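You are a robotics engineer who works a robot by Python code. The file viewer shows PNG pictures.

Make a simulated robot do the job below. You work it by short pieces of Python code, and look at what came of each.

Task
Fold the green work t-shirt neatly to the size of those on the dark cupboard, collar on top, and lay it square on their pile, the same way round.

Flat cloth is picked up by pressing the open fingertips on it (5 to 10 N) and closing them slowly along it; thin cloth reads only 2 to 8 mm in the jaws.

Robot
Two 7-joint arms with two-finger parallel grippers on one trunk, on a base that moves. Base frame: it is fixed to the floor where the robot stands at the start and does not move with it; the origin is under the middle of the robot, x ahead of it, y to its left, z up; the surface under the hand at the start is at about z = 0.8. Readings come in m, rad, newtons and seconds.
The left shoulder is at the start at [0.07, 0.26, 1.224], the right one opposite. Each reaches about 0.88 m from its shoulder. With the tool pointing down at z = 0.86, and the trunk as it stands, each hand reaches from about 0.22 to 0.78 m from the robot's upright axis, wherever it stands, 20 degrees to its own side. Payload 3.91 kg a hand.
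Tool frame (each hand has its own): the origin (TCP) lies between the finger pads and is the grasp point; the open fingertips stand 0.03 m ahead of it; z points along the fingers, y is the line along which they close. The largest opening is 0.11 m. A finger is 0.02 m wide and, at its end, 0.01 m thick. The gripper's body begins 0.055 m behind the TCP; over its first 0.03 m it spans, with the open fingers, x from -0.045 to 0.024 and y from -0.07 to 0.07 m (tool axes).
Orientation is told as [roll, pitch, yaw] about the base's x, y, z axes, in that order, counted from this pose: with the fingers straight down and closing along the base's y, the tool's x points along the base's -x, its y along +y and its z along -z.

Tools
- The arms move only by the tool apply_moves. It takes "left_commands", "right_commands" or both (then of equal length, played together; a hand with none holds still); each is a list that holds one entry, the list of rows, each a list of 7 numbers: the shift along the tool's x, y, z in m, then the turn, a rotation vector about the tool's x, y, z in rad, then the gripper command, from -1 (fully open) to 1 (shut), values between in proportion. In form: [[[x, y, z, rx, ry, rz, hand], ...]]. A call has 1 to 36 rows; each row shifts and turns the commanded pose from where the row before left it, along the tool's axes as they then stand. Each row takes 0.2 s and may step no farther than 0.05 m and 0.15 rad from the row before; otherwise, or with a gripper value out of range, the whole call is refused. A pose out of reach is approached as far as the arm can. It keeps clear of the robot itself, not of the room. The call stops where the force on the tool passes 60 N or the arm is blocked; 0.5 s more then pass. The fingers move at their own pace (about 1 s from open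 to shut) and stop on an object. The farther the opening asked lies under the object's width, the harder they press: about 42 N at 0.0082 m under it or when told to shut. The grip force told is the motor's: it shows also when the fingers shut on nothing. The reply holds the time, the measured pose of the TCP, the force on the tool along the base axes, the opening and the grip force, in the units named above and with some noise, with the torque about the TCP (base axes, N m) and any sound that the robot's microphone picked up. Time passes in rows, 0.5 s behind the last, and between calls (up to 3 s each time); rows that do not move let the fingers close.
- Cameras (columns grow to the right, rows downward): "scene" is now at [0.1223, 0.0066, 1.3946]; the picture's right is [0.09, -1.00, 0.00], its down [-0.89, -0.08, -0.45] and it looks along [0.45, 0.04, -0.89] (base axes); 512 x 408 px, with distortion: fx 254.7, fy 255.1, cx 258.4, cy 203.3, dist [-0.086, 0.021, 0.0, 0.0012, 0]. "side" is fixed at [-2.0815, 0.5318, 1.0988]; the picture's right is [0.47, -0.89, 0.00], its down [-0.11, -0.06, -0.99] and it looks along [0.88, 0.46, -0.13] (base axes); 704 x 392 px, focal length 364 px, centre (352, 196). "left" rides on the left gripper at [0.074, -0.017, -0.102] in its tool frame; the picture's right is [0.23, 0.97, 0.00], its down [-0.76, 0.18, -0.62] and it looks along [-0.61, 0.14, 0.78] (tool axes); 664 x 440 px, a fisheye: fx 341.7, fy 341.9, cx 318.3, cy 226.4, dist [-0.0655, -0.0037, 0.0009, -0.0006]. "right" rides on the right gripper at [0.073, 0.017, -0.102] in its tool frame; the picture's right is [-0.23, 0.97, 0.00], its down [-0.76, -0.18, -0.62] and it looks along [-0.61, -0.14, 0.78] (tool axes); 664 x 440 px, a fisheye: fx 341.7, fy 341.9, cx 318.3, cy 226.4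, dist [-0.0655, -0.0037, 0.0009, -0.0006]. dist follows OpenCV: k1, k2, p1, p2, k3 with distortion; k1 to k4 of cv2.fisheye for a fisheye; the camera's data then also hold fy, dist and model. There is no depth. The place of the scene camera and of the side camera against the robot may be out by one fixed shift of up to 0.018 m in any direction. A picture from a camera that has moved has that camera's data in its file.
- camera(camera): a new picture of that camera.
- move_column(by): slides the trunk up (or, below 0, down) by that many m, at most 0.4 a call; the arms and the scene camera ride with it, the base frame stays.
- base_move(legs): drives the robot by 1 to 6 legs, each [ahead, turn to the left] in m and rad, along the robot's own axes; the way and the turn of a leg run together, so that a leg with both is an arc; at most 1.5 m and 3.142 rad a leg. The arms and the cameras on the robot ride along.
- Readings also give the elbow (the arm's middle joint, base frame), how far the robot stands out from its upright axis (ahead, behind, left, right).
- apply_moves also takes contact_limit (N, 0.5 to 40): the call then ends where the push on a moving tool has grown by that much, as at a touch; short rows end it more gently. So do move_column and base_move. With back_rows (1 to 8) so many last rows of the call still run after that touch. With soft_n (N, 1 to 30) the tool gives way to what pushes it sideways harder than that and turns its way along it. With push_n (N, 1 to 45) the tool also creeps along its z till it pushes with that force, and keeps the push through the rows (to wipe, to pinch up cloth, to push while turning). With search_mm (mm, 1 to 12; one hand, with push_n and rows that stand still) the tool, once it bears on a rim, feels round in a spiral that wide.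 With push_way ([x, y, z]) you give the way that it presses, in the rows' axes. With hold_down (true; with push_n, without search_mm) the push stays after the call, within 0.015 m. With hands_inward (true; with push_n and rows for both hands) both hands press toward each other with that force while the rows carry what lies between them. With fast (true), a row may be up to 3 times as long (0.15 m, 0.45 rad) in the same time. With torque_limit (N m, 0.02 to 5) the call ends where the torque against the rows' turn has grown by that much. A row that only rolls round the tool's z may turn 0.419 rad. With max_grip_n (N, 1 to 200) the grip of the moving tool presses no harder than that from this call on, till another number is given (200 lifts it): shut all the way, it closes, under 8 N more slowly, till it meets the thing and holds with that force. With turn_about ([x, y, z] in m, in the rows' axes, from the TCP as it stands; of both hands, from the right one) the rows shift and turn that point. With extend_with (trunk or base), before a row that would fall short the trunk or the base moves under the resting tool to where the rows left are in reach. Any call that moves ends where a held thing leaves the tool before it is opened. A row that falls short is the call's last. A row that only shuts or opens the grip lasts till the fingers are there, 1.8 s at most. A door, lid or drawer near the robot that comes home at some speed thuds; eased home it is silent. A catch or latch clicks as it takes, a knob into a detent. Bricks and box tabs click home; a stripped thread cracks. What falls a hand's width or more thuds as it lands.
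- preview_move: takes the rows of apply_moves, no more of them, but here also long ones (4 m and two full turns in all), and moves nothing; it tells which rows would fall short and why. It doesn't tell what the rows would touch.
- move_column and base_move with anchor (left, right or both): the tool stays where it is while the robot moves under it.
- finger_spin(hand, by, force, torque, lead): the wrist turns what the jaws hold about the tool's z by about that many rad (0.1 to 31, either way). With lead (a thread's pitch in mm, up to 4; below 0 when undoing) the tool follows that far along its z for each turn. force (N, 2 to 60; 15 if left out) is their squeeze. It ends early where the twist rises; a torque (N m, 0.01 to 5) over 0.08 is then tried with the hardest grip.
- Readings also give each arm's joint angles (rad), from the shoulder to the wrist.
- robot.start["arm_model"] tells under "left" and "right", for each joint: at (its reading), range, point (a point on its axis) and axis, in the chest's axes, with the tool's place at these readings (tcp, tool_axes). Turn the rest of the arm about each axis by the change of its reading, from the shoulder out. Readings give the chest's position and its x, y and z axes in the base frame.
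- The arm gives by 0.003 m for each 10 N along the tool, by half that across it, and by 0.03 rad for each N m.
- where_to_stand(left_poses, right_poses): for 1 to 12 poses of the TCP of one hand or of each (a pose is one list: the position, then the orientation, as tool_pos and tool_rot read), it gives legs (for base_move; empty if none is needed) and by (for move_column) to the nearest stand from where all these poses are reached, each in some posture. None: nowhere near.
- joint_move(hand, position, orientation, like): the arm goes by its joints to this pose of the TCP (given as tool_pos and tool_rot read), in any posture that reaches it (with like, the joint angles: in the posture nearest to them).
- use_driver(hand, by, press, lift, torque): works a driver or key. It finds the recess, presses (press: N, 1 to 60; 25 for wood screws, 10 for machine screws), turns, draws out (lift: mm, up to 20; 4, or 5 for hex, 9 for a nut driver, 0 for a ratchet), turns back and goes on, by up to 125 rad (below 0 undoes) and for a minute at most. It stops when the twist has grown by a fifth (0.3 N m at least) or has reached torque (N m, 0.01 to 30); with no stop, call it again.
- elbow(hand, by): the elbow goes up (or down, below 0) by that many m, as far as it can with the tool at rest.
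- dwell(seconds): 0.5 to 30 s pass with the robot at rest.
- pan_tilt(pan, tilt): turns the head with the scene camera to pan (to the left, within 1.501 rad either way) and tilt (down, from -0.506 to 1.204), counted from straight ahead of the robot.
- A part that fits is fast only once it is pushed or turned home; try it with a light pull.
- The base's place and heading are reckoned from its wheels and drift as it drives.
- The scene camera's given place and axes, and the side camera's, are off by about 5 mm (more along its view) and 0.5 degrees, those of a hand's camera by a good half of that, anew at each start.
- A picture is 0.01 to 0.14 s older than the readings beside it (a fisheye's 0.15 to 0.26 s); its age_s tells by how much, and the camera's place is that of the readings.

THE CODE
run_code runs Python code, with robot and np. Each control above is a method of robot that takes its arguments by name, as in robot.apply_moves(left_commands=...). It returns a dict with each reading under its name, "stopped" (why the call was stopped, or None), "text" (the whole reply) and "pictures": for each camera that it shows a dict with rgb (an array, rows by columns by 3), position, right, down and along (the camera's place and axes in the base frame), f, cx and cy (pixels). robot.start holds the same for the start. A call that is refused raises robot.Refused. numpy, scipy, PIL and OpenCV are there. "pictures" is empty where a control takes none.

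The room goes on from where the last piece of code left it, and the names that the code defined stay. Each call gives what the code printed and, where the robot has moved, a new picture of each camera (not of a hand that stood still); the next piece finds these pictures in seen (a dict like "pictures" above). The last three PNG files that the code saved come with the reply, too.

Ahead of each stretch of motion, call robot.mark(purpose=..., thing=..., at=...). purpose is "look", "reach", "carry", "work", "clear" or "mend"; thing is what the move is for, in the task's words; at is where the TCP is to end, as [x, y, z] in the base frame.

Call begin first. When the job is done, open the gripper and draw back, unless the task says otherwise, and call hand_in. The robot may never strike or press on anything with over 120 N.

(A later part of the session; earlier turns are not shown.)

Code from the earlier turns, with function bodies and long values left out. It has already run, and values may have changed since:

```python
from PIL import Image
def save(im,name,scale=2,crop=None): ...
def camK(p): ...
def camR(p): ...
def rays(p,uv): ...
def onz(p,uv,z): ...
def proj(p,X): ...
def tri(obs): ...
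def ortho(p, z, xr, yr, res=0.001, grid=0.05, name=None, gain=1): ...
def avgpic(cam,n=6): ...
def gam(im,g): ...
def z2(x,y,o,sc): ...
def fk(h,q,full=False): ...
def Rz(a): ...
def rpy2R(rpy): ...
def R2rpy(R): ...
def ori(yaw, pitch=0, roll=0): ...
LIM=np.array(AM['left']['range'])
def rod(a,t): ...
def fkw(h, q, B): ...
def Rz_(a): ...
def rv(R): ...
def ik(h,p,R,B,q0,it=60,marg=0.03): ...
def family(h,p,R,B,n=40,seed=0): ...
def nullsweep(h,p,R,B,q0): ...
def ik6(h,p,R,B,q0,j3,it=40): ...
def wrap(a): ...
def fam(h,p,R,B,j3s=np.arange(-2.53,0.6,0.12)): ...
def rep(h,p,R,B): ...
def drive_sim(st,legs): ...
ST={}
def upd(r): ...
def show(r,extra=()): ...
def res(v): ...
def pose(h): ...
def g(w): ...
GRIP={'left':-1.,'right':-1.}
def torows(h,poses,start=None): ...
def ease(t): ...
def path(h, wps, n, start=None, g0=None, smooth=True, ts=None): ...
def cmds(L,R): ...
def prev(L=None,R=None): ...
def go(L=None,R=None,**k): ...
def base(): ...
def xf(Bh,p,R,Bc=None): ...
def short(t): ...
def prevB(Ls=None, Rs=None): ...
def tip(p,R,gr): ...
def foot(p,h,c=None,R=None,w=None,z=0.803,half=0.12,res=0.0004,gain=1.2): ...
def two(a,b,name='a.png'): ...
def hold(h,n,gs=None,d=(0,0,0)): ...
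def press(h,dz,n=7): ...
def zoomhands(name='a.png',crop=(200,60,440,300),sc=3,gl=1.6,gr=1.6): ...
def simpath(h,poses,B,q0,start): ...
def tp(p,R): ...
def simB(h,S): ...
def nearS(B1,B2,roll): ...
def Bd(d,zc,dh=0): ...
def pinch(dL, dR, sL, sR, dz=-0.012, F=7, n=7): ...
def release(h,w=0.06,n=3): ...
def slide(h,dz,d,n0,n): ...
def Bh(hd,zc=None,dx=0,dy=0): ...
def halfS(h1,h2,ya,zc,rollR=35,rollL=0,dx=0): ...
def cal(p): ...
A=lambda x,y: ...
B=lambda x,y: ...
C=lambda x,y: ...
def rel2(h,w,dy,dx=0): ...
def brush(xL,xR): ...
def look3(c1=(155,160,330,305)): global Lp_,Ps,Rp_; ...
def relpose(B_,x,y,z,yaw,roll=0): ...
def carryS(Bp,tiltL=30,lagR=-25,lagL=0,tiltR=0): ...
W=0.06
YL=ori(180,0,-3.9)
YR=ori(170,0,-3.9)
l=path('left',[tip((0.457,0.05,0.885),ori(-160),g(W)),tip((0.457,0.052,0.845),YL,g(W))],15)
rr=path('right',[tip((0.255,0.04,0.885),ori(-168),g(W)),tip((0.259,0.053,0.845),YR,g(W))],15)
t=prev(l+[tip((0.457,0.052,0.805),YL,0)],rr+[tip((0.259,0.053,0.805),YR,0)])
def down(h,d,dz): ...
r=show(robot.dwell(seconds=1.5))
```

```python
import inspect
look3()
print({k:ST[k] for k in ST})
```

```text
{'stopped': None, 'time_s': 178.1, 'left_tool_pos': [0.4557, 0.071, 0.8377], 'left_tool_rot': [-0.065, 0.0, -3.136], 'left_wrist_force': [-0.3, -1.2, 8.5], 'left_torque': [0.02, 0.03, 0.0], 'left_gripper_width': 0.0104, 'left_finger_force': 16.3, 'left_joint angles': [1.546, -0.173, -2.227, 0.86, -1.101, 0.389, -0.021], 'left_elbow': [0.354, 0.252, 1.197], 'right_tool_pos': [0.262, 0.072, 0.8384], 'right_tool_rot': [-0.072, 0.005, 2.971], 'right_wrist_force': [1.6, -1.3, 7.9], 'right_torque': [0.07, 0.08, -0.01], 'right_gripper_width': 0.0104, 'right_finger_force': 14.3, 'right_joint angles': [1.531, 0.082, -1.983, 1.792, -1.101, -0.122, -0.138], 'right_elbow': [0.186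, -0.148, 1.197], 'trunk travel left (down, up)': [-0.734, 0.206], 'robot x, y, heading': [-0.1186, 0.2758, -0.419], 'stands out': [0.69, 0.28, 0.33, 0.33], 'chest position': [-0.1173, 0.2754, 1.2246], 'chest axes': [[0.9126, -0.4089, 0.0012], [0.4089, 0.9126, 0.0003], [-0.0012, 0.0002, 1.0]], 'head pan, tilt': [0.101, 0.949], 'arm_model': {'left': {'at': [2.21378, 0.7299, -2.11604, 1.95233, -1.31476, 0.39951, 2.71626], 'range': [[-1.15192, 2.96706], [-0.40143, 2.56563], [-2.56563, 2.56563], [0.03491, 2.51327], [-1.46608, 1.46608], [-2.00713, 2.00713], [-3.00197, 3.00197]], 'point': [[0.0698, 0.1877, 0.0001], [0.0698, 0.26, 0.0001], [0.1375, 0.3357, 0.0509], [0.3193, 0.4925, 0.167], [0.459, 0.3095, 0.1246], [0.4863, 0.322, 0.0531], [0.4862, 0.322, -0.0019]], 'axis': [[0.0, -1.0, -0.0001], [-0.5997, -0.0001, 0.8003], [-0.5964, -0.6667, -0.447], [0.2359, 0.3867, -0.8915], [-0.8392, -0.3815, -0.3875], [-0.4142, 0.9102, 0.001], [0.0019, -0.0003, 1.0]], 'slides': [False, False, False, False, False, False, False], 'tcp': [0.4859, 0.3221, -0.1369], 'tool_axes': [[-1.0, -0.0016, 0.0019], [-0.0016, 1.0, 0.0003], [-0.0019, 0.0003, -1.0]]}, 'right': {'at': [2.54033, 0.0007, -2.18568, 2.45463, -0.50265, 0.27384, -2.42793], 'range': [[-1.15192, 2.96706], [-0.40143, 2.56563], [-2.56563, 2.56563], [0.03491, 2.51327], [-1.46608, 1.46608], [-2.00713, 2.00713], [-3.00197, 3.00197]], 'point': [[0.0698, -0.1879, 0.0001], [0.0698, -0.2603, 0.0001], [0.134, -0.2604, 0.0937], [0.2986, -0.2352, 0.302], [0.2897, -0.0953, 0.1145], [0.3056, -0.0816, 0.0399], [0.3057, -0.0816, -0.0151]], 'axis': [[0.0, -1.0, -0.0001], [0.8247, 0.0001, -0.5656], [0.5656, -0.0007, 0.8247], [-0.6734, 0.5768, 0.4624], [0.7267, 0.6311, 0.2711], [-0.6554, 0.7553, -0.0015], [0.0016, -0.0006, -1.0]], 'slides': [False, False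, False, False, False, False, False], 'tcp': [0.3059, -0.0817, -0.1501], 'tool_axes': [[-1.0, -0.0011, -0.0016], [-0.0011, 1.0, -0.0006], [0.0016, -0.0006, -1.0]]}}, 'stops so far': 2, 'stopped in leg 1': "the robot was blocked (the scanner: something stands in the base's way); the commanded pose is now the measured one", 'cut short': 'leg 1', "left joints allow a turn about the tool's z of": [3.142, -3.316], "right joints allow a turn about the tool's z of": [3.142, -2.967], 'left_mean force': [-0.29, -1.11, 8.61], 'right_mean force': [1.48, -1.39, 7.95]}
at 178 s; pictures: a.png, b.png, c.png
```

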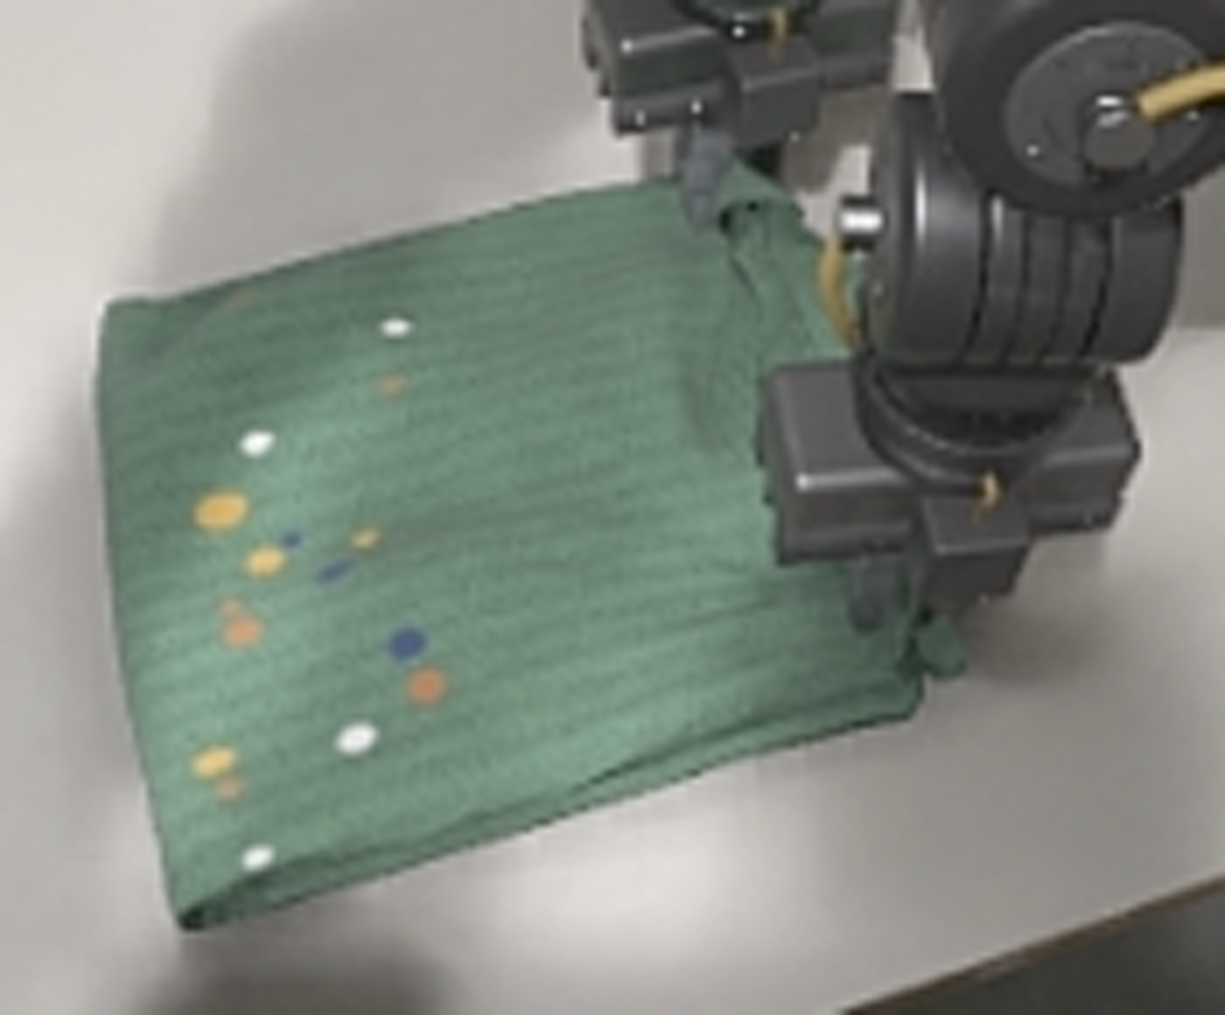

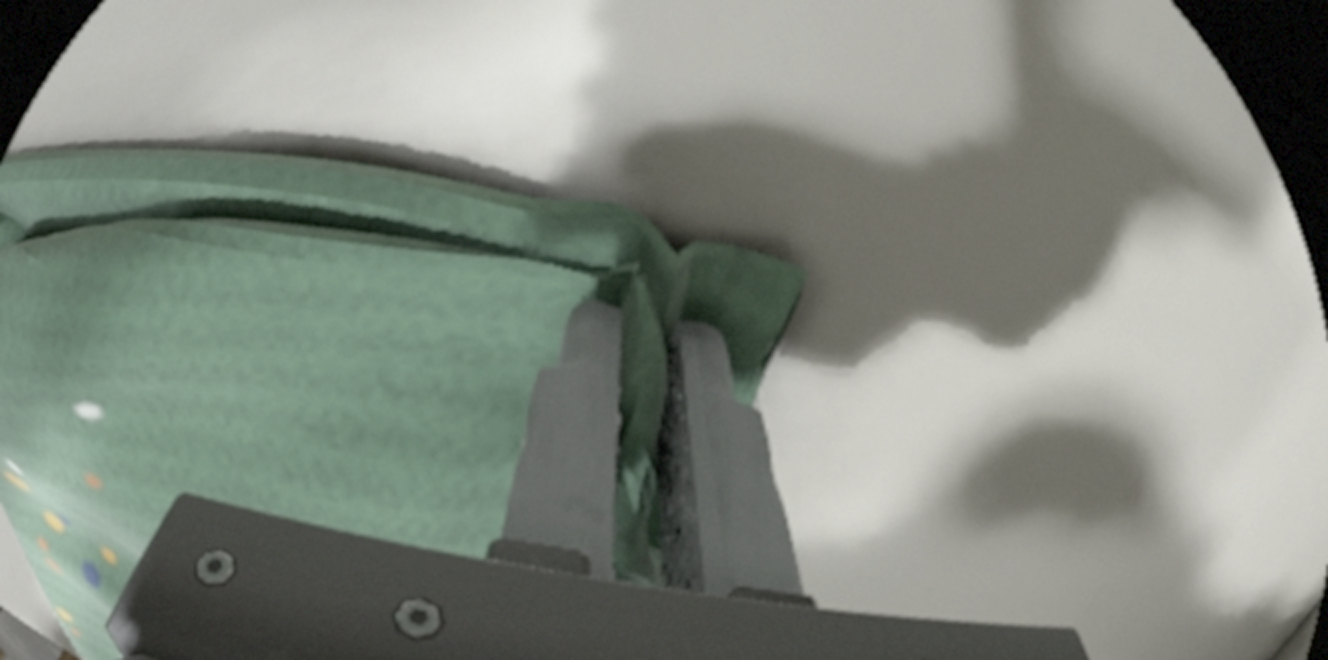

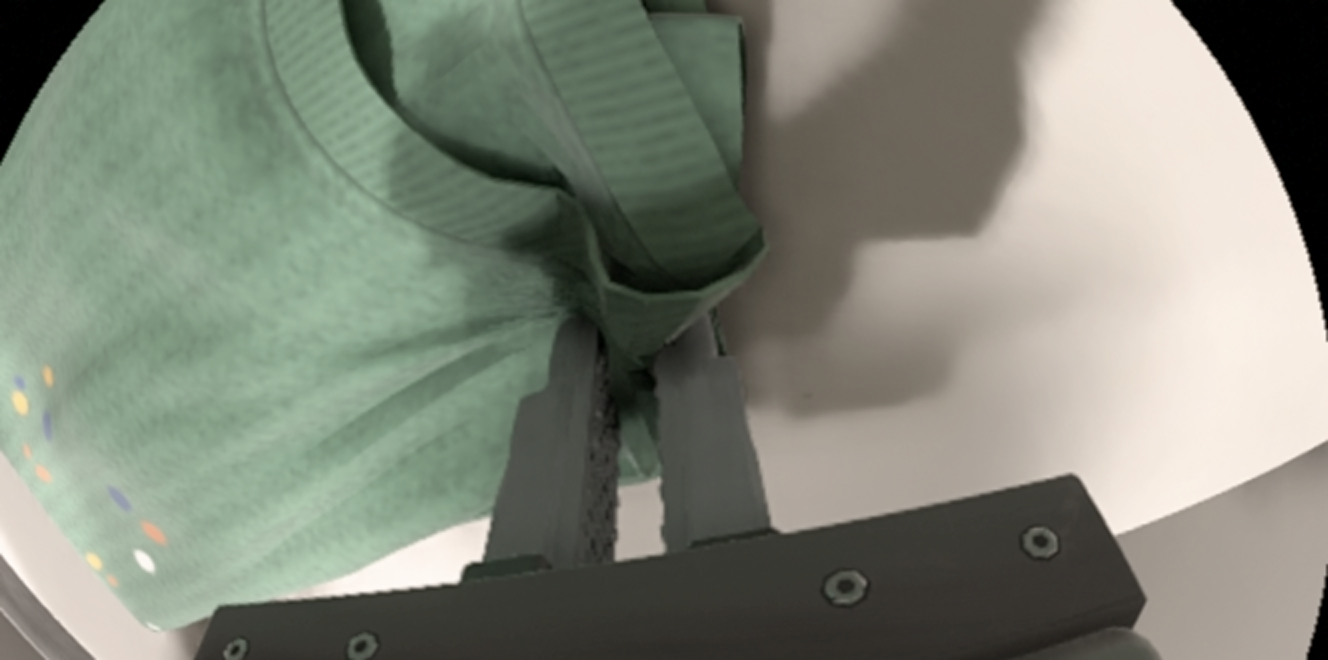

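```python
pl,Rl=pose('left'); pr,Rr=pose('right')
robot.mark(purpose='carry',thing='folded green work t-shirt',at=[0.456,0.086,0.905])
L=path('left',[(pl+[0,0.015,0.068],Rl,1.)],7); R=path('right',[(pr+[0,0.015,0.068],Rr,1.)],7)
r=go(L,R)
look3()
```

```text
left_commands 7 max step 0.012 0.0
right_commands 7 max step 0.012 0.0
time_s: 180.0
left_tool_pos: [0.4568, 0.0869, 0.9024]
left_tool_rot: [-0.066, -0.004, -3.136]
left_wrist_force: [-0.1, 0.2, -0.5]
left_gripper_width: 0.01
left_finger_force: 15.0
left_joint angles: [1.681, -0.073, -2.128, 1.068, -1.183, 0.365, 0.026]
left_elbow: [0.374, 0.281, 1.25]
right_tool_pos: [0.263, 0.0875, 0.9032]
right_tool_rot: [-0.072, -0.005, 2.971]
right_wrist_force: [0.5, -0.6, -0.3]
right_gripper_width: 0.0089
right_finger_force: 21.7
right_joint angles: [1.646, 0.066, -1.885, 1.874, -1.182, -0.012, -0.028]
right_elbow: [0.189, -0.142, 1.243]
left joints allow a turn about the tool's z of: [3.316, -3.142]
right joints allow a turn about the tool's z of: [2.967, -3.142]
robot x, y, heading: [-0.1186, 0.2758, -0.419]
stands out: [0.69, 0.28, 0.32, 0.33]
chest position: [-0.1158, 0.2751, 1.2245]
stops so far: 2
at 180 s; pictures: scene, right, left, side, a.png, b.png, c.png
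```

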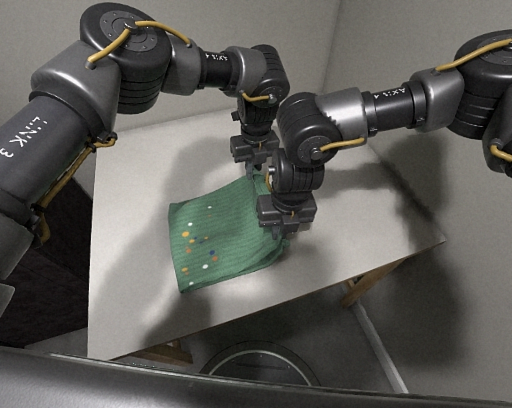

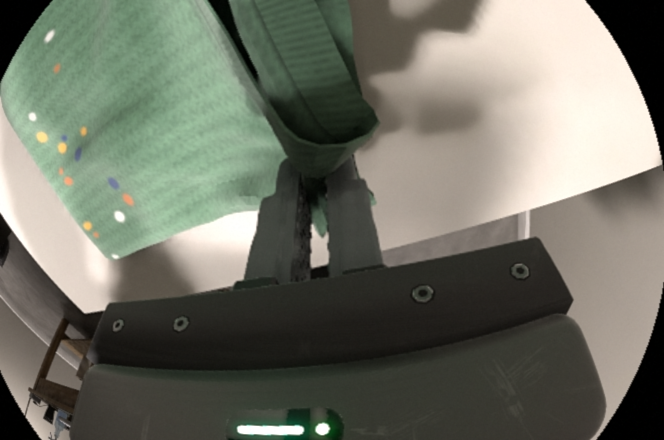

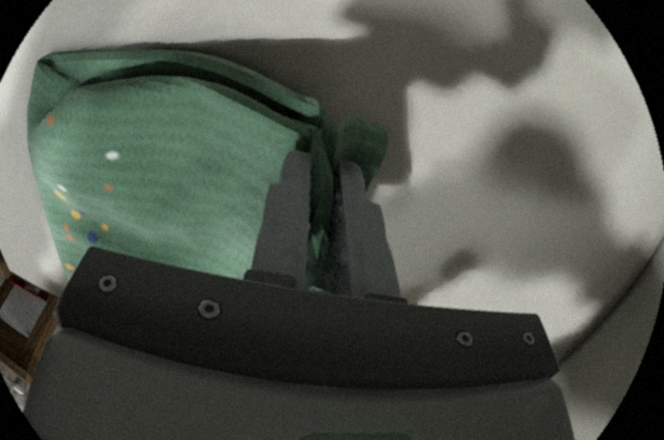

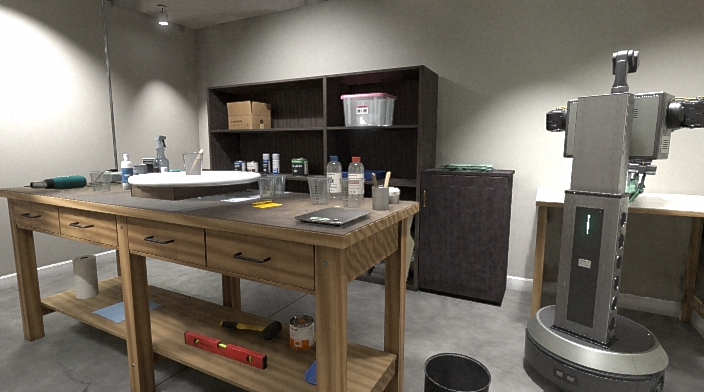

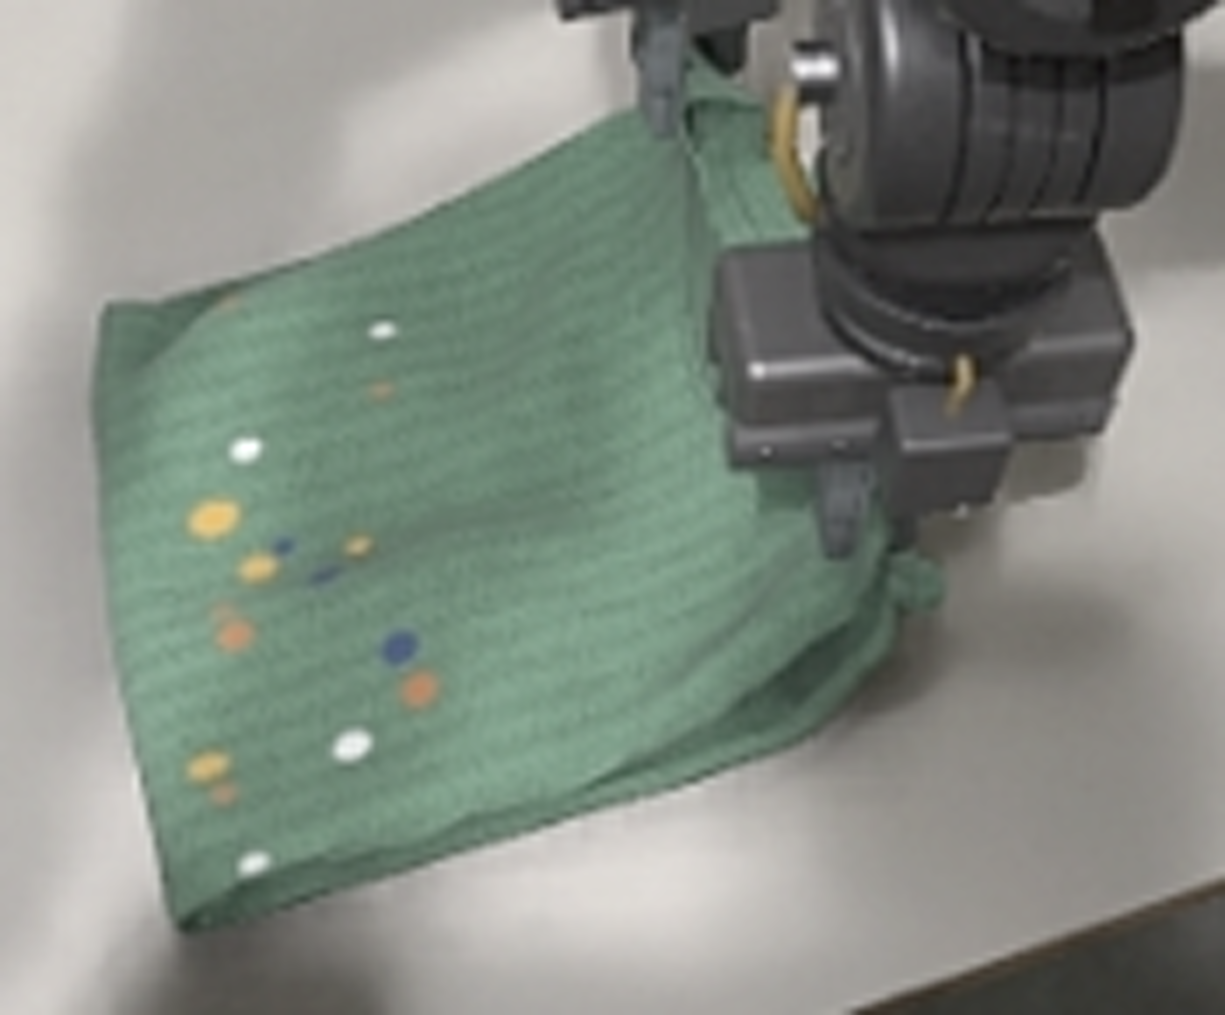

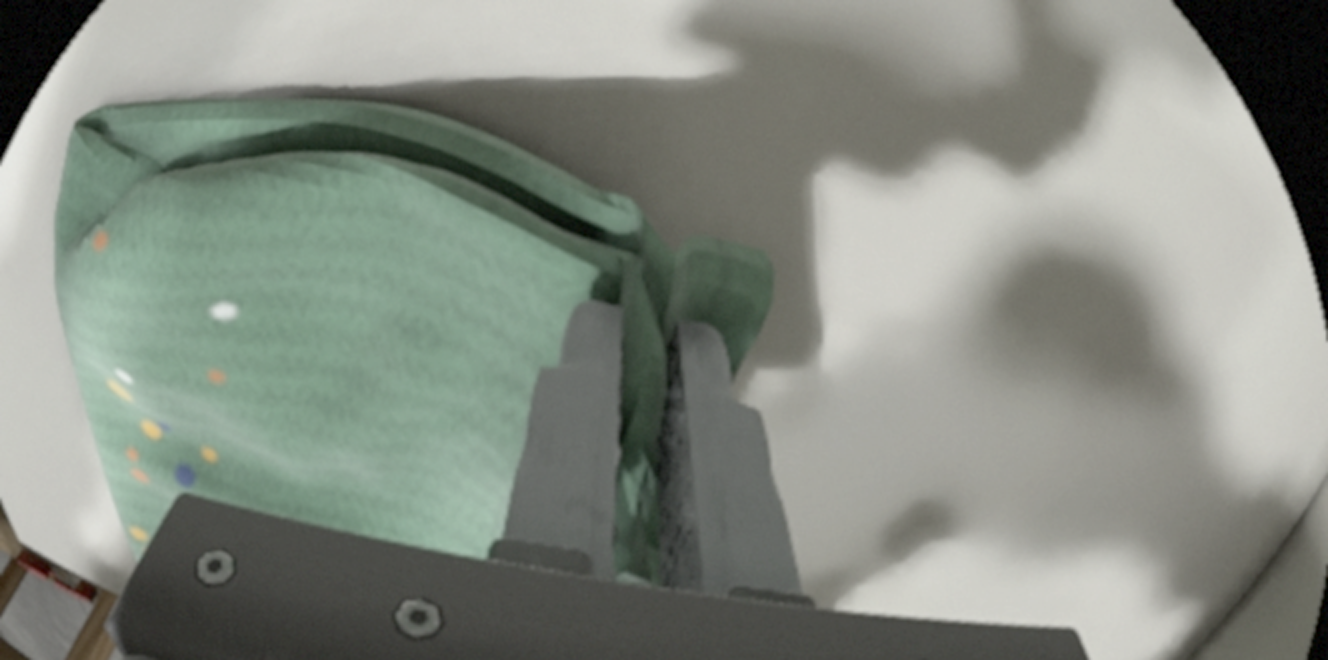

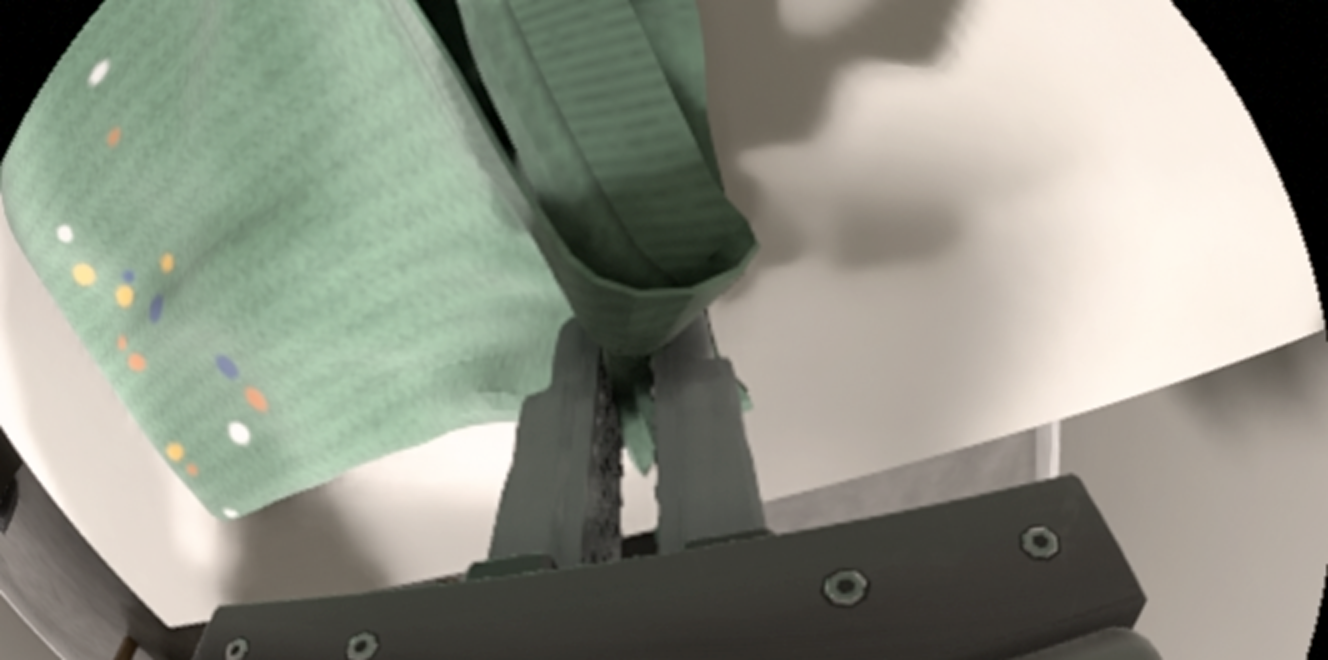

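```python
b=base()
for Bp in [(0.14,0.88,np.radians(30),1.39),(0.14,0.88,np.radians(36),1.39),(0.14,0.87,np.radians(40),1.42),(0.11,0.86,np.radians(33),1.42),(0.09,0.85,np.radians(28),1.42)]:
    SL,SR=carryS(Bp,lagL=-10)
    SL=SL[2:]; SR=SR[2:]
    print(np.round(Bp,3), prevB(SL,SR))
    for h,S in(('left',SL),('right',SR)):
        o,el=simB(h,S)
        for x,e in list(zip(o,el))[3:]: print('  ',h,np.round(x[0],2),np.round(x[1],3),np.round(e,3))
```

```text
[0.14  0.88  0.524 1.39 ] every row is in reach
   left [ 2.    0.2  -1.57  2.01 -1.47  0.41  2.44] 0.0 [0.386 0.386 1.546]
   left [ 1.8  -0.39 -1.44  1.33 -1.16  0.44  2.76] 0.0 [0.441 1.154 1.472]
   left [ 1.68 -0.15 -1.55  1.57 -1.18  0.29  2.76] 0.0 [0.432 1.249 1.433]
   left [ 1.6  -0.   -1.75  1.62 -1.21  0.12  2.68] 0.0 [0.414 1.301 1.397]
   left [ 1.52 -0.03 -1.93  1.5  -1.21 -0.02  2.59] 0.0 [0.417 1.292 1.361]
   left [ 1.62  0.02 -1.88  1.58 -1.27  0.05  2.61] 0.0 [0.409 1.311 1.4  ]
   right [ 2.11  0.19 -1.96  1.59 -1.29  0.52 -2.38] 0.0 [ 0.125 -0.165  1.573]
   right [ 2.25  0.77 -2.17  1.8  -1.38  0.43 -2.83] 0.0 [0.658 0.594 1.558]
   right [ 2.02  0.5  -2.14  1.63 -1.21  0.37 -2.89] 0.0 [0.685 0.71  1.523]
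   right [ 1.83  0.11 -2.36  1.24 -0.91  0.48 -3.  ] 0.0 [0.663 0.856 1.467]
   right [ 1.6  -0.14 -2.54  0.79 -0.78  0.65 -3.  ] 0.0 [0.619 0.936 1.374]
   right [ 1.69 -0.17 -2.54  0.78 -0.83  0.74 -3.  ] 0.0 [0.61  0.945 1.408]
[0.14  0.88  0.628 1.39 ] left hand would fall short: row 5, 6 (row 5: joint 2 at its end; short by 0.044 m and 0.07 rad; the last pose is in reach with the trunk moved by -0.35 m)
   left [ 2.    0.2  -1.57  2.01 -1.47  0.41  2.44] 0.0 [0.386 0.386 1.546]
   left [ 2.05 -0.4  -1.77  1.43 -0.65  0.7   2.98] 0.034 [0.39  1.166 1.541]
   left [ 1.93 -0.29 -1.88  1.53 -0.73  0.51  2.88] 0.0 [0.395 1.218 1.507]
   left [ 1.84 -0.21 -2.12  1.56 -0.76  0.35  2.79] 0.0 [0.393 1.255 1.473]
   left [ 1.73 -0.29 -2.32  1.45 -0.79  0.24  2.71] 0.0 [0.407 1.236 1.426]
   left [ 1.85 -0.23 -2.27  1.53 -0.82  0.3   2.72] 0.0 [0.394 1.253 1.471]
   right [ 2.11  0.19 -1.96  1.59 -1.29  0.52 -2.38] 0.0 [ 0.125 -0.165  1.573]
   right [ 2.32  0.94 -2.18  1.9  -1.46  0.4  -2.8 ] 0.0 [0.675 0.587 1.542]
   right [ 2.05  0.67 -2.15  1.75 -1.24  0.32 -2.84] 0.0 [0.706 0.705 1.519]
   right [ 1.82  0.31 -2.26  1.38 -1.01  0.35 -3.  ] 0.0 [0.696 0.847 1.463]
   right [ 1.63  0.07 -2.41  1.   -0.85  0.47 -3.  ] 0.0 [0.659 0.93  1.391]
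   right [ 1.73  0.04 -2.4   0.99 -0.91  0.55 -3.  ] 0.0 [0.651 0.938 1.426]
[0.14  0.87  0.698 1.42 ] left hand would fall short: row 5, 6 (row 5: joint 2 at its end; short by 0.07 m and 0.105 rad; the last pose is in reach with the trunk moved by -0.5 m)
   left [ 2.    0.2  -1.57  2.01 -1.47  0.41  2.44] 0.0 [0.386 0.386 1.576]
   left [ 1.98 -0.4  -1.77  1.46 -0.69  0.68  2.88] 0.06 [0.377 1.179 1.549]
   left [ 1.78 -0.35 -1.79  1.41 -0.93  0.45  2.69] 0.0 [0.387 1.212 1.486]
   left [ 1.69 -0.25 -2.02  1.41 -0.93  0.3   2.6 ] 0.0 [0.379 1.251 1.45 ]
   left [ 1.58 -0.32 -2.23  1.26 -0.94  0.19  2.52] 0.0 [0.387 1.231 1.405]
   left [ 1.7  -0.26 -2.16  1.36 -0.98  0.24  2.53] 0.0 [0.379 1.252 1.449]
   right [ 2.11  0.19 -1.96  1.59 -1.29  0.52 -2.38] 0.0 [ 0.125 -0.165  1.603]
   right [ 2.3   1.05 -2.2   1.97 -1.47  0.32 -2.75] 0.0 [0.693 0.582 1.547]
   right [ 2.01  0.76 -2.17  1.81 -1.22  0.24 -2.8 ] 0.0 [0.724 0.705 1.53 ]
   right [ 1.75  0.41 -2.21  1.4  -1.04  0.25 -3.  ] 0.0 [0.714 0.846 1.467]
   right [ 1.58  0.14 -2.38  1.01 -0.85  0.4  -3.  ] 0.0 [0.671 0.933 1.4  ]
   right [ 1.67  0.12 -2.36  1.02 -0.91  0.47 -2.99] 0.0 [0.667 0.94  1.437]
[0.11  0.86  0.576 1.42 ] left hand would fall short: row 5 (row 5: joint 2 at its end; short by 0.017 m and 0.035 rad; the last pose is in reach with the trunk moved by -0.05 m) // right hand would fall short: row 8, 9 (row 8: joint 3, 7 at its end; short by 0.044 m and 0.0 rad; another posture of the arm reaches the last pose)
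   left [ 2.    0.2  -1.57  2.01 -1.47  0.41  2.44] 0.0 [0.386 0.386 1.576]
   left [ 1.86 -0.4  -1.66  1.27 -0.96  0.6   2.72] 0.018 [0.394 1.144 1.512]
   left [ 1.81 -0.24 -1.88  1.43 -0.84  0.48  2.74] 0.0 [0.387 1.21  1.498]
   left [ 1.72 -0.15 -2.1   1.43 -0.85  0.33  2.65] 0.0 [0.381 1.247 1.462]
   left [ 1.61 -0.22 -2.29  1.28 -0.87  0.23  2.57] 0.0 [0.39  1.227 1.414]
   left [ 1.73 -0.16 -2.24  1.38 -0.91  0.27  2.58] 0.0 [0.381 1.246 1.459]
   right [ 2.11  0.19 -1.96  1.59 -1.29  0.52 -2.38] 0.0 [ 0.125 -0.165  1.603]
   right [ 2.19  0.79 -2.21  1.71 -1.34  0.39 -2.87] 0.0 [0.65 0.6  1.57]
   right [ 1.96  0.51 -2.19  1.51 -1.17  0.36 -2.95] 0.0 [0.671 0.719 1.532]
   right [ 1.77  0.09 -2.5   1.09 -0.79  0.56 -3.  ] 0.0 [0.635 0.87  1.472]
   right [ 1.52 -0.1  -2.57  0.68 -0.73  0.65 -3.  ] 0.017 [0.594 0.928 1.375]
   right [ 1.61 -0.13 -2.57  0.69 -0.78  0.72 -3.  ] 0.016 [0.589 0.937 1.409]
[0.09  0.85  0.489 1.42 ] right hand would fall short: row 7, 8, 9 (row 7: joint 3, 7 at its end; short by 0.031 m and 0.052 rad; the last pose is in reach with the trunk moved by -0.15 m)
   left [ 2.    0.2  -1.57  2.01 -1.47  0.41  2.44] 0.0 [0.386 0.386 1.576]
   left [ 1.76 -0.36 -1.54  1.16 -1.17  0.49  2.58] 0.0 [0.403 1.125 1.485]
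   left [ 1.65 -0.12 -1.63  1.38 -1.17  0.33  2.57] 0.0 [0.393 1.218 1.447]
   left [ 1.57  0.   -1.81  1.38 -1.17  0.17  2.48] 0.0 [0.378 1.264 1.411]
   left [ 1.48 -0.05 -2.    1.22 -1.14  0.05  2.38] 0.0 [0.381 1.248 1.372]
   left [ 1.58  0.01 -1.95  1.32 -1.21  0.1   2.41] 0.0 [0.375 1.27  1.411]
   right [ 2.11  0.19 -1.96  1.59 -1.29  0.52 -2.38] 0.0 [ 0.125 -0.165  1.603]
   right [ 2.12  0.59 -2.24  1.5  -1.27  0.47 -2.96] 0.0 [0.618 0.619 1.576]
   right [ 1.96  0.29 -2.34  1.29 -1.03  0.53 -3.  ] 0.0 [0.623 0.742 1.539]
   right [ 1.73 -0.06 -2.57  0.89 -0.73  0.68 -3.  ] 0.016 [0.586 0.866 1.453]
   right [ 1.5  -0.19 -2.57  0.6  -0.7   0.65 -3.  ] 0.049 [0.556 0.902 1.368]
   right [ 1.59 -0.22 -2.57  0.6  -0.75  0.72 -3.  ] 0.048 [0.551 0.911 1.4  ]
at 182 s; pictures: scene, side
```

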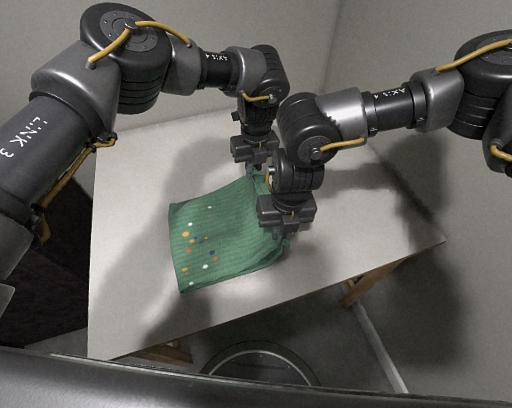

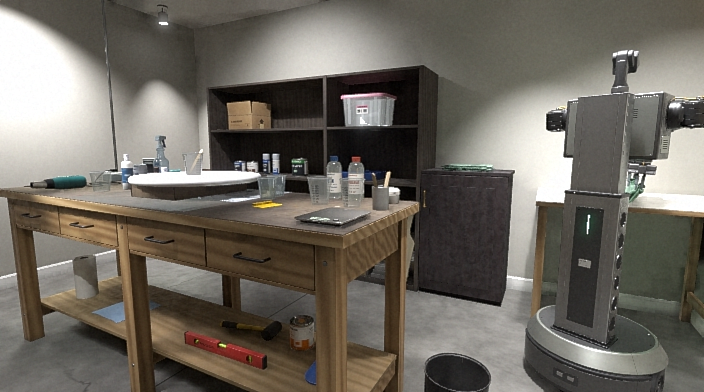

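```python
def selfmotion(h,p,R,B,q0,n=80,ds=0.04):
    q,e,pts=ik(h,p,R,B,q0,it=100,marg=0.01)
    if e>2e-3: return []
    out=[(q.copy(),pts[3])]
    for sg in(1,-1):
        qq=q.copy(); nprev=None
        for k in range(n):
            T,RT,pts,axs=fkw(h,qq,B); J=np.r_[np.cross(axs,T-pts).T,0.3*axs.T]
            nv=np.linalg.svd(J)[2][-1]
            if nprev is None: nv=nv*sg*np.sign(nv[0] if abs(nv[0])>1e-3 else 1)
            elif nv@nprev<0: nv=-nv
            nprev=nv; q2=qq+ds*nv
            if (q2<LIM[:,0]+0.01).any() or (q2>LIM[:,1]-0.01).any(): break
            qq,e,pts=ik(h,p,R,B,q2,it=20,marg=0.0)
            if e>2e-3: break
            out.append((qq.copy(),pts[3])) if sg>0 else out.insert(0,(qq.copy(),pts[3]))
    return out
def dshelf(e): return np.hypot(max(0,0.47-e[0]),max(0,1.33-e[1]))
for Bp in [(0.14,0.88,np.radians(30),1.39),(0.14,0.87,np.radians(33),1.39),(0.14,0.87,np.radians(33),1.33),(0.12,0.865,np.radians(31),1.36)]:
    print(np.round(Bp,3))
    for y,H,roll,yaw in((0.83,0.275,-30,-10),(0.93,0.2,-20,-5),(1.055,0.1,-8,0),(1.122,0.015,0,0)):
        Q=ori(yaw,0,roll); o=selfmotion('left',tp((0.555,y,0.965+H),Q),Q,Bp,[1.7,-0.15,-1.7,1.5,-1.1,0.3,2.7])
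        if o: print('  ',y,[(np.round(o[i][1],3).tolist(),round(dshelf(o[i][1]),3)) for i in(0,len(o)//2,-1)],np.round(o[0][0],2),np.round(o[-1][0],2))
        else: print('  ',y,'none')
```

```text
[0.14  0.88  0.524 1.39 ]
   0.83 [([0.448, 1.16, 1.427], np.float64(0.171)), ([0.437, 1.175, 1.482], np.float64(0.159)), ([0.421, 1.17, 1.534], np.float64(0.167))] [ 1.65 -0.39 -1.22  1.29 -1.45  0.26  2.63] [ 2.01 -0.32 -1.75  1.47 -0.71  0.61  2.99]
   0.93 [([0.44, 1.227, 1.401], np.float64(0.107)), ([0.431, 1.231, 1.468], np.float64(0.107)), ([0.417, 1.211, 1.529], np.float64(0.13))] [ 1.58 -0.21 -1.38  1.5  -1.45  0.15  2.7 ] [ 1.99 -0.22 -1.94  1.64 -0.7   0.46  2.99]
   1.055 [([0.42, 1.287, 1.365], np.float64(0.066)), ([0.422, 1.272, 1.448], np.float64(0.076)), ([0.419, 1.221, 1.517], np.float64(0.12))] [ 1.5  -0.04 -1.59  1.57 -1.43 -0.    2.65] [ 1.98 -0.22 -2.32  1.7  -0.55  0.33  2.99]
   1.122 [([0.407, 1.298, 1.311], np.float64(0.071)), ([0.425, 1.277, 1.397], np.float64(0.07)), ([0.436, 1.214, 1.463], np.float64(0.121))] [ 1.37 -0.   -1.67  1.44 -1.44 -0.19  2.49] [ 1.85 -0.27 -2.54  1.6  -0.53  0.24  2.91]
[0.14  0.87  0.576 1.39 ]
   0.83 [([0.428, 1.162, 1.461], np.float64(0.174)), ([0.418, 1.166, 1.502], np.float64(0.172)), ([0.404, 1.159, 1.54], np.float64(0.183))] [ 1.77 -0.39 -1.39  1.31 -1.25  0.43  2.66] [ 2.04 -0.36 -1.79  1.44 -0.65  0.66  2.98]
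   0.93 [([0.425, 1.219, 1.405], np.float64(0.12)), ([0.414, 1.22, 1.479], np.float64(0.124)), ([0.399, 1.195, 1.539], np.float64(0.153))] [ 1.6  -0.25 -1.39  1.45 -1.44  0.18  2.64] [ 2.04 -0.27 -2.    1.6  -0.61  0.52  2.99]
   1.055 [([0.405, 1.276, 1.364], np.float64(0.085)), ([0.407, 1.258, 1.454], np.float64(0.095)), ([0.405, 1.2, 1.523], np.float64(0.146))] [ 1.5  -0.09 -1.58  1.5  -1.44  0.01  2.58] [ 2.01 -0.29 -2.39  1.65 -0.45  0.38  2.99]
   1.122 [([0.392, 1.285, 1.311], np.float64(0.09)), ([0.41, 1.264, 1.398], np.float64(0.089)), ([0.422, 1.204, 1.46], np.float64(0.135))] [ 1.37 -0.05 -1.67  1.37 -1.44 -0.18  2.41] [ 1.84 -0.31 -2.54  1.54 -0.52  0.28  2.88]
[0.14  0.87  0.576 1.33 ]
   0.83 [([0.416, 1.154, 1.451], np.float64(0.184)), ([0.403, 1.159, 1.483], np.float64(0.184)), ([0.39, 1.157, 1.51], np.float64(0.191))] [ 1.92 -0.39 -1.37  1.26 -1.25  0.57  2.68] [ 2.13 -0.34 -1.7   1.39 -0.72  0.77  2.98]
   0.93 [([0.42, 1.216, 1.397], np.float64(0.125)), ([0.403, 1.217, 1.458], np.float64(0.131)), ([0.383, 1.198, 1.511], np.float64(0.158))] [ 1.74 -0.25 -1.36  1.44 -1.45  0.31  2.67] [ 2.12 -0.24 -1.9   1.59 -0.69  0.62  2.99]
   1.055 [([0.404, 1.278, 1.359], np.float64(0.084)), ([0.395, 1.259, 1.439], np.float64(0.103)), ([0.385, 1.209, 1.502], np.float64(0.148))] [ 1.65 -0.08 -1.57  1.55 -1.44  0.15  2.64] [ 2.12 -0.23 -2.28  1.69 -0.53  0.47  2.99]
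   1.122 [([0.398, 1.292, 1.308], np.float64(0.082)), ([0.405, 1.262, 1.398], np.float64(0.094)), ([0.408, 1.194, 1.458], np.float64(0.15))] [ 1.52 -0.04 -1.7   1.48 -1.44 -0.03  2.51] [ 2.01 -0.32 -2.54  1.63 -0.44  0.36  2.94]
[0.12  0.865 0.541 1.36 ]
   0.83 [([0.415, 1.146, 1.446], np.float64(0.192)), ([0.402, 1.155, 1.488], np.float64(0.188)), ([0.386, 1.15, 1.526], np.float64(0.198))] [ 1.8  -0.39 -1.33  1.19 -1.35  0.46  2.58] [ 2.09 -0.33 -1.8   1.37 -0.65  0.75  2.98]
   0.93 [([0.413, 1.211, 1.404], np.float64(0.132)), ([0.398, 1.211, 1.472], np.float64(0.139)), ([0.381, 1.188, 1.527], np.float64(0.168))] [ 1.68 -0.23 -1.39  1.39 -1.44  0.26  2.61] [ 2.09 -0.24 -2.01  1.55 -0.61  0.6   2.98]
   1.055 [([0.396, 1.27, 1.362], np.float64(0.095)), ([0.393, 1.251, 1.448], np.float64(0.11)), ([0.386, 1.195, 1.513], np.float64(0.159))] [ 1.58 -0.06 -1.58  1.47 -1.45  0.08  2.57] [ 2.07 -0.25 -2.39  1.63 -0.45  0.46  2.99]
   1.122 [([0.387, 1.281, 1.308], np.float64(0.096)), ([0.399, 1.259, 1.393], np.float64(0.1)), ([0.406, 1.199, 1.453], np.float64(0.145))] [ 1.44 -0.03 -1.67  1.36 -1.45 -0.11  2.41] [ 1.9  -0.28 -2.54  1.54 -0.51  0.34  2.88]
at 182 s; pictures: none, as the robot has not moved
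```

```python
robot.mark(purpose='carry',thing='folded green work t-shirt',at=[0.457,0.087,1.052])
r=show(robot.move_column(by=0.15))
b=base()
def linepose(B_,cx,cy,z,ang,hs,lagL=0,lagR=0,tL=0,tR=0):
    a=np.radians(ang); o=[]
    for sg,lag,t in((1,lagL,tL),(-1,lagR,tR)):
        _,p,R=relpose(B_,cx+sg*hs*np.cos(a),cy+sg*hs*np.sin(a),z,180+ang+lag,t)
        o.append((tp(p,R),R,1.))
    return o
pl,Rl=pose('left'); pr,Rr=pose('right')
print(Rz_(-b[2])@((pl+pr)/2-[b[0],b[1],0]), np.linalg.norm(pl-pr))
look3((130,100,380,330))
```

```text
time_s: 184.4
left_tool_pos: [0.4574, 0.0863, 1.0507]
left_tool_rot: [-0.066, -0.004, -3.136]
left_wrist_force: [-0.5, -0.2, -0.8]
left_gripper_width: 0.01
left_finger_force: 15.5
left_joint angles: [1.689, -0.077, -2.145, 1.073, -1.168, 0.379, 0.037]
left_elbow: [0.374, 0.281, 1.4]
right_tool_pos: [0.2632, 0.0874, 1.0521]
right_tool_rot: [-0.072, -0.007, 2.971]
right_wrist_force: [0.6, -0.2, -0.9]
right_gripper_width: 0.0089
right_finger_force: 21.6
right_joint angles: [1.655, 0.063, -1.895, 1.878, -1.171, -0.007, -0.023]
right_elbow: [0.19, -0.141, 1.395]
robot x, y, heading: [-0.1186, 0.2758, -0.419]
stands out: [0.69, 0.28, 0.32, 0.33]
chest position: [-0.1151, 0.2747, 1.3727]
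stops so far: 2
[0.5107 0.0218 1.0514] 0.19420816151748102
at 185 s; pictures: scene, right, left, side, a.png, b.png, c.png
```

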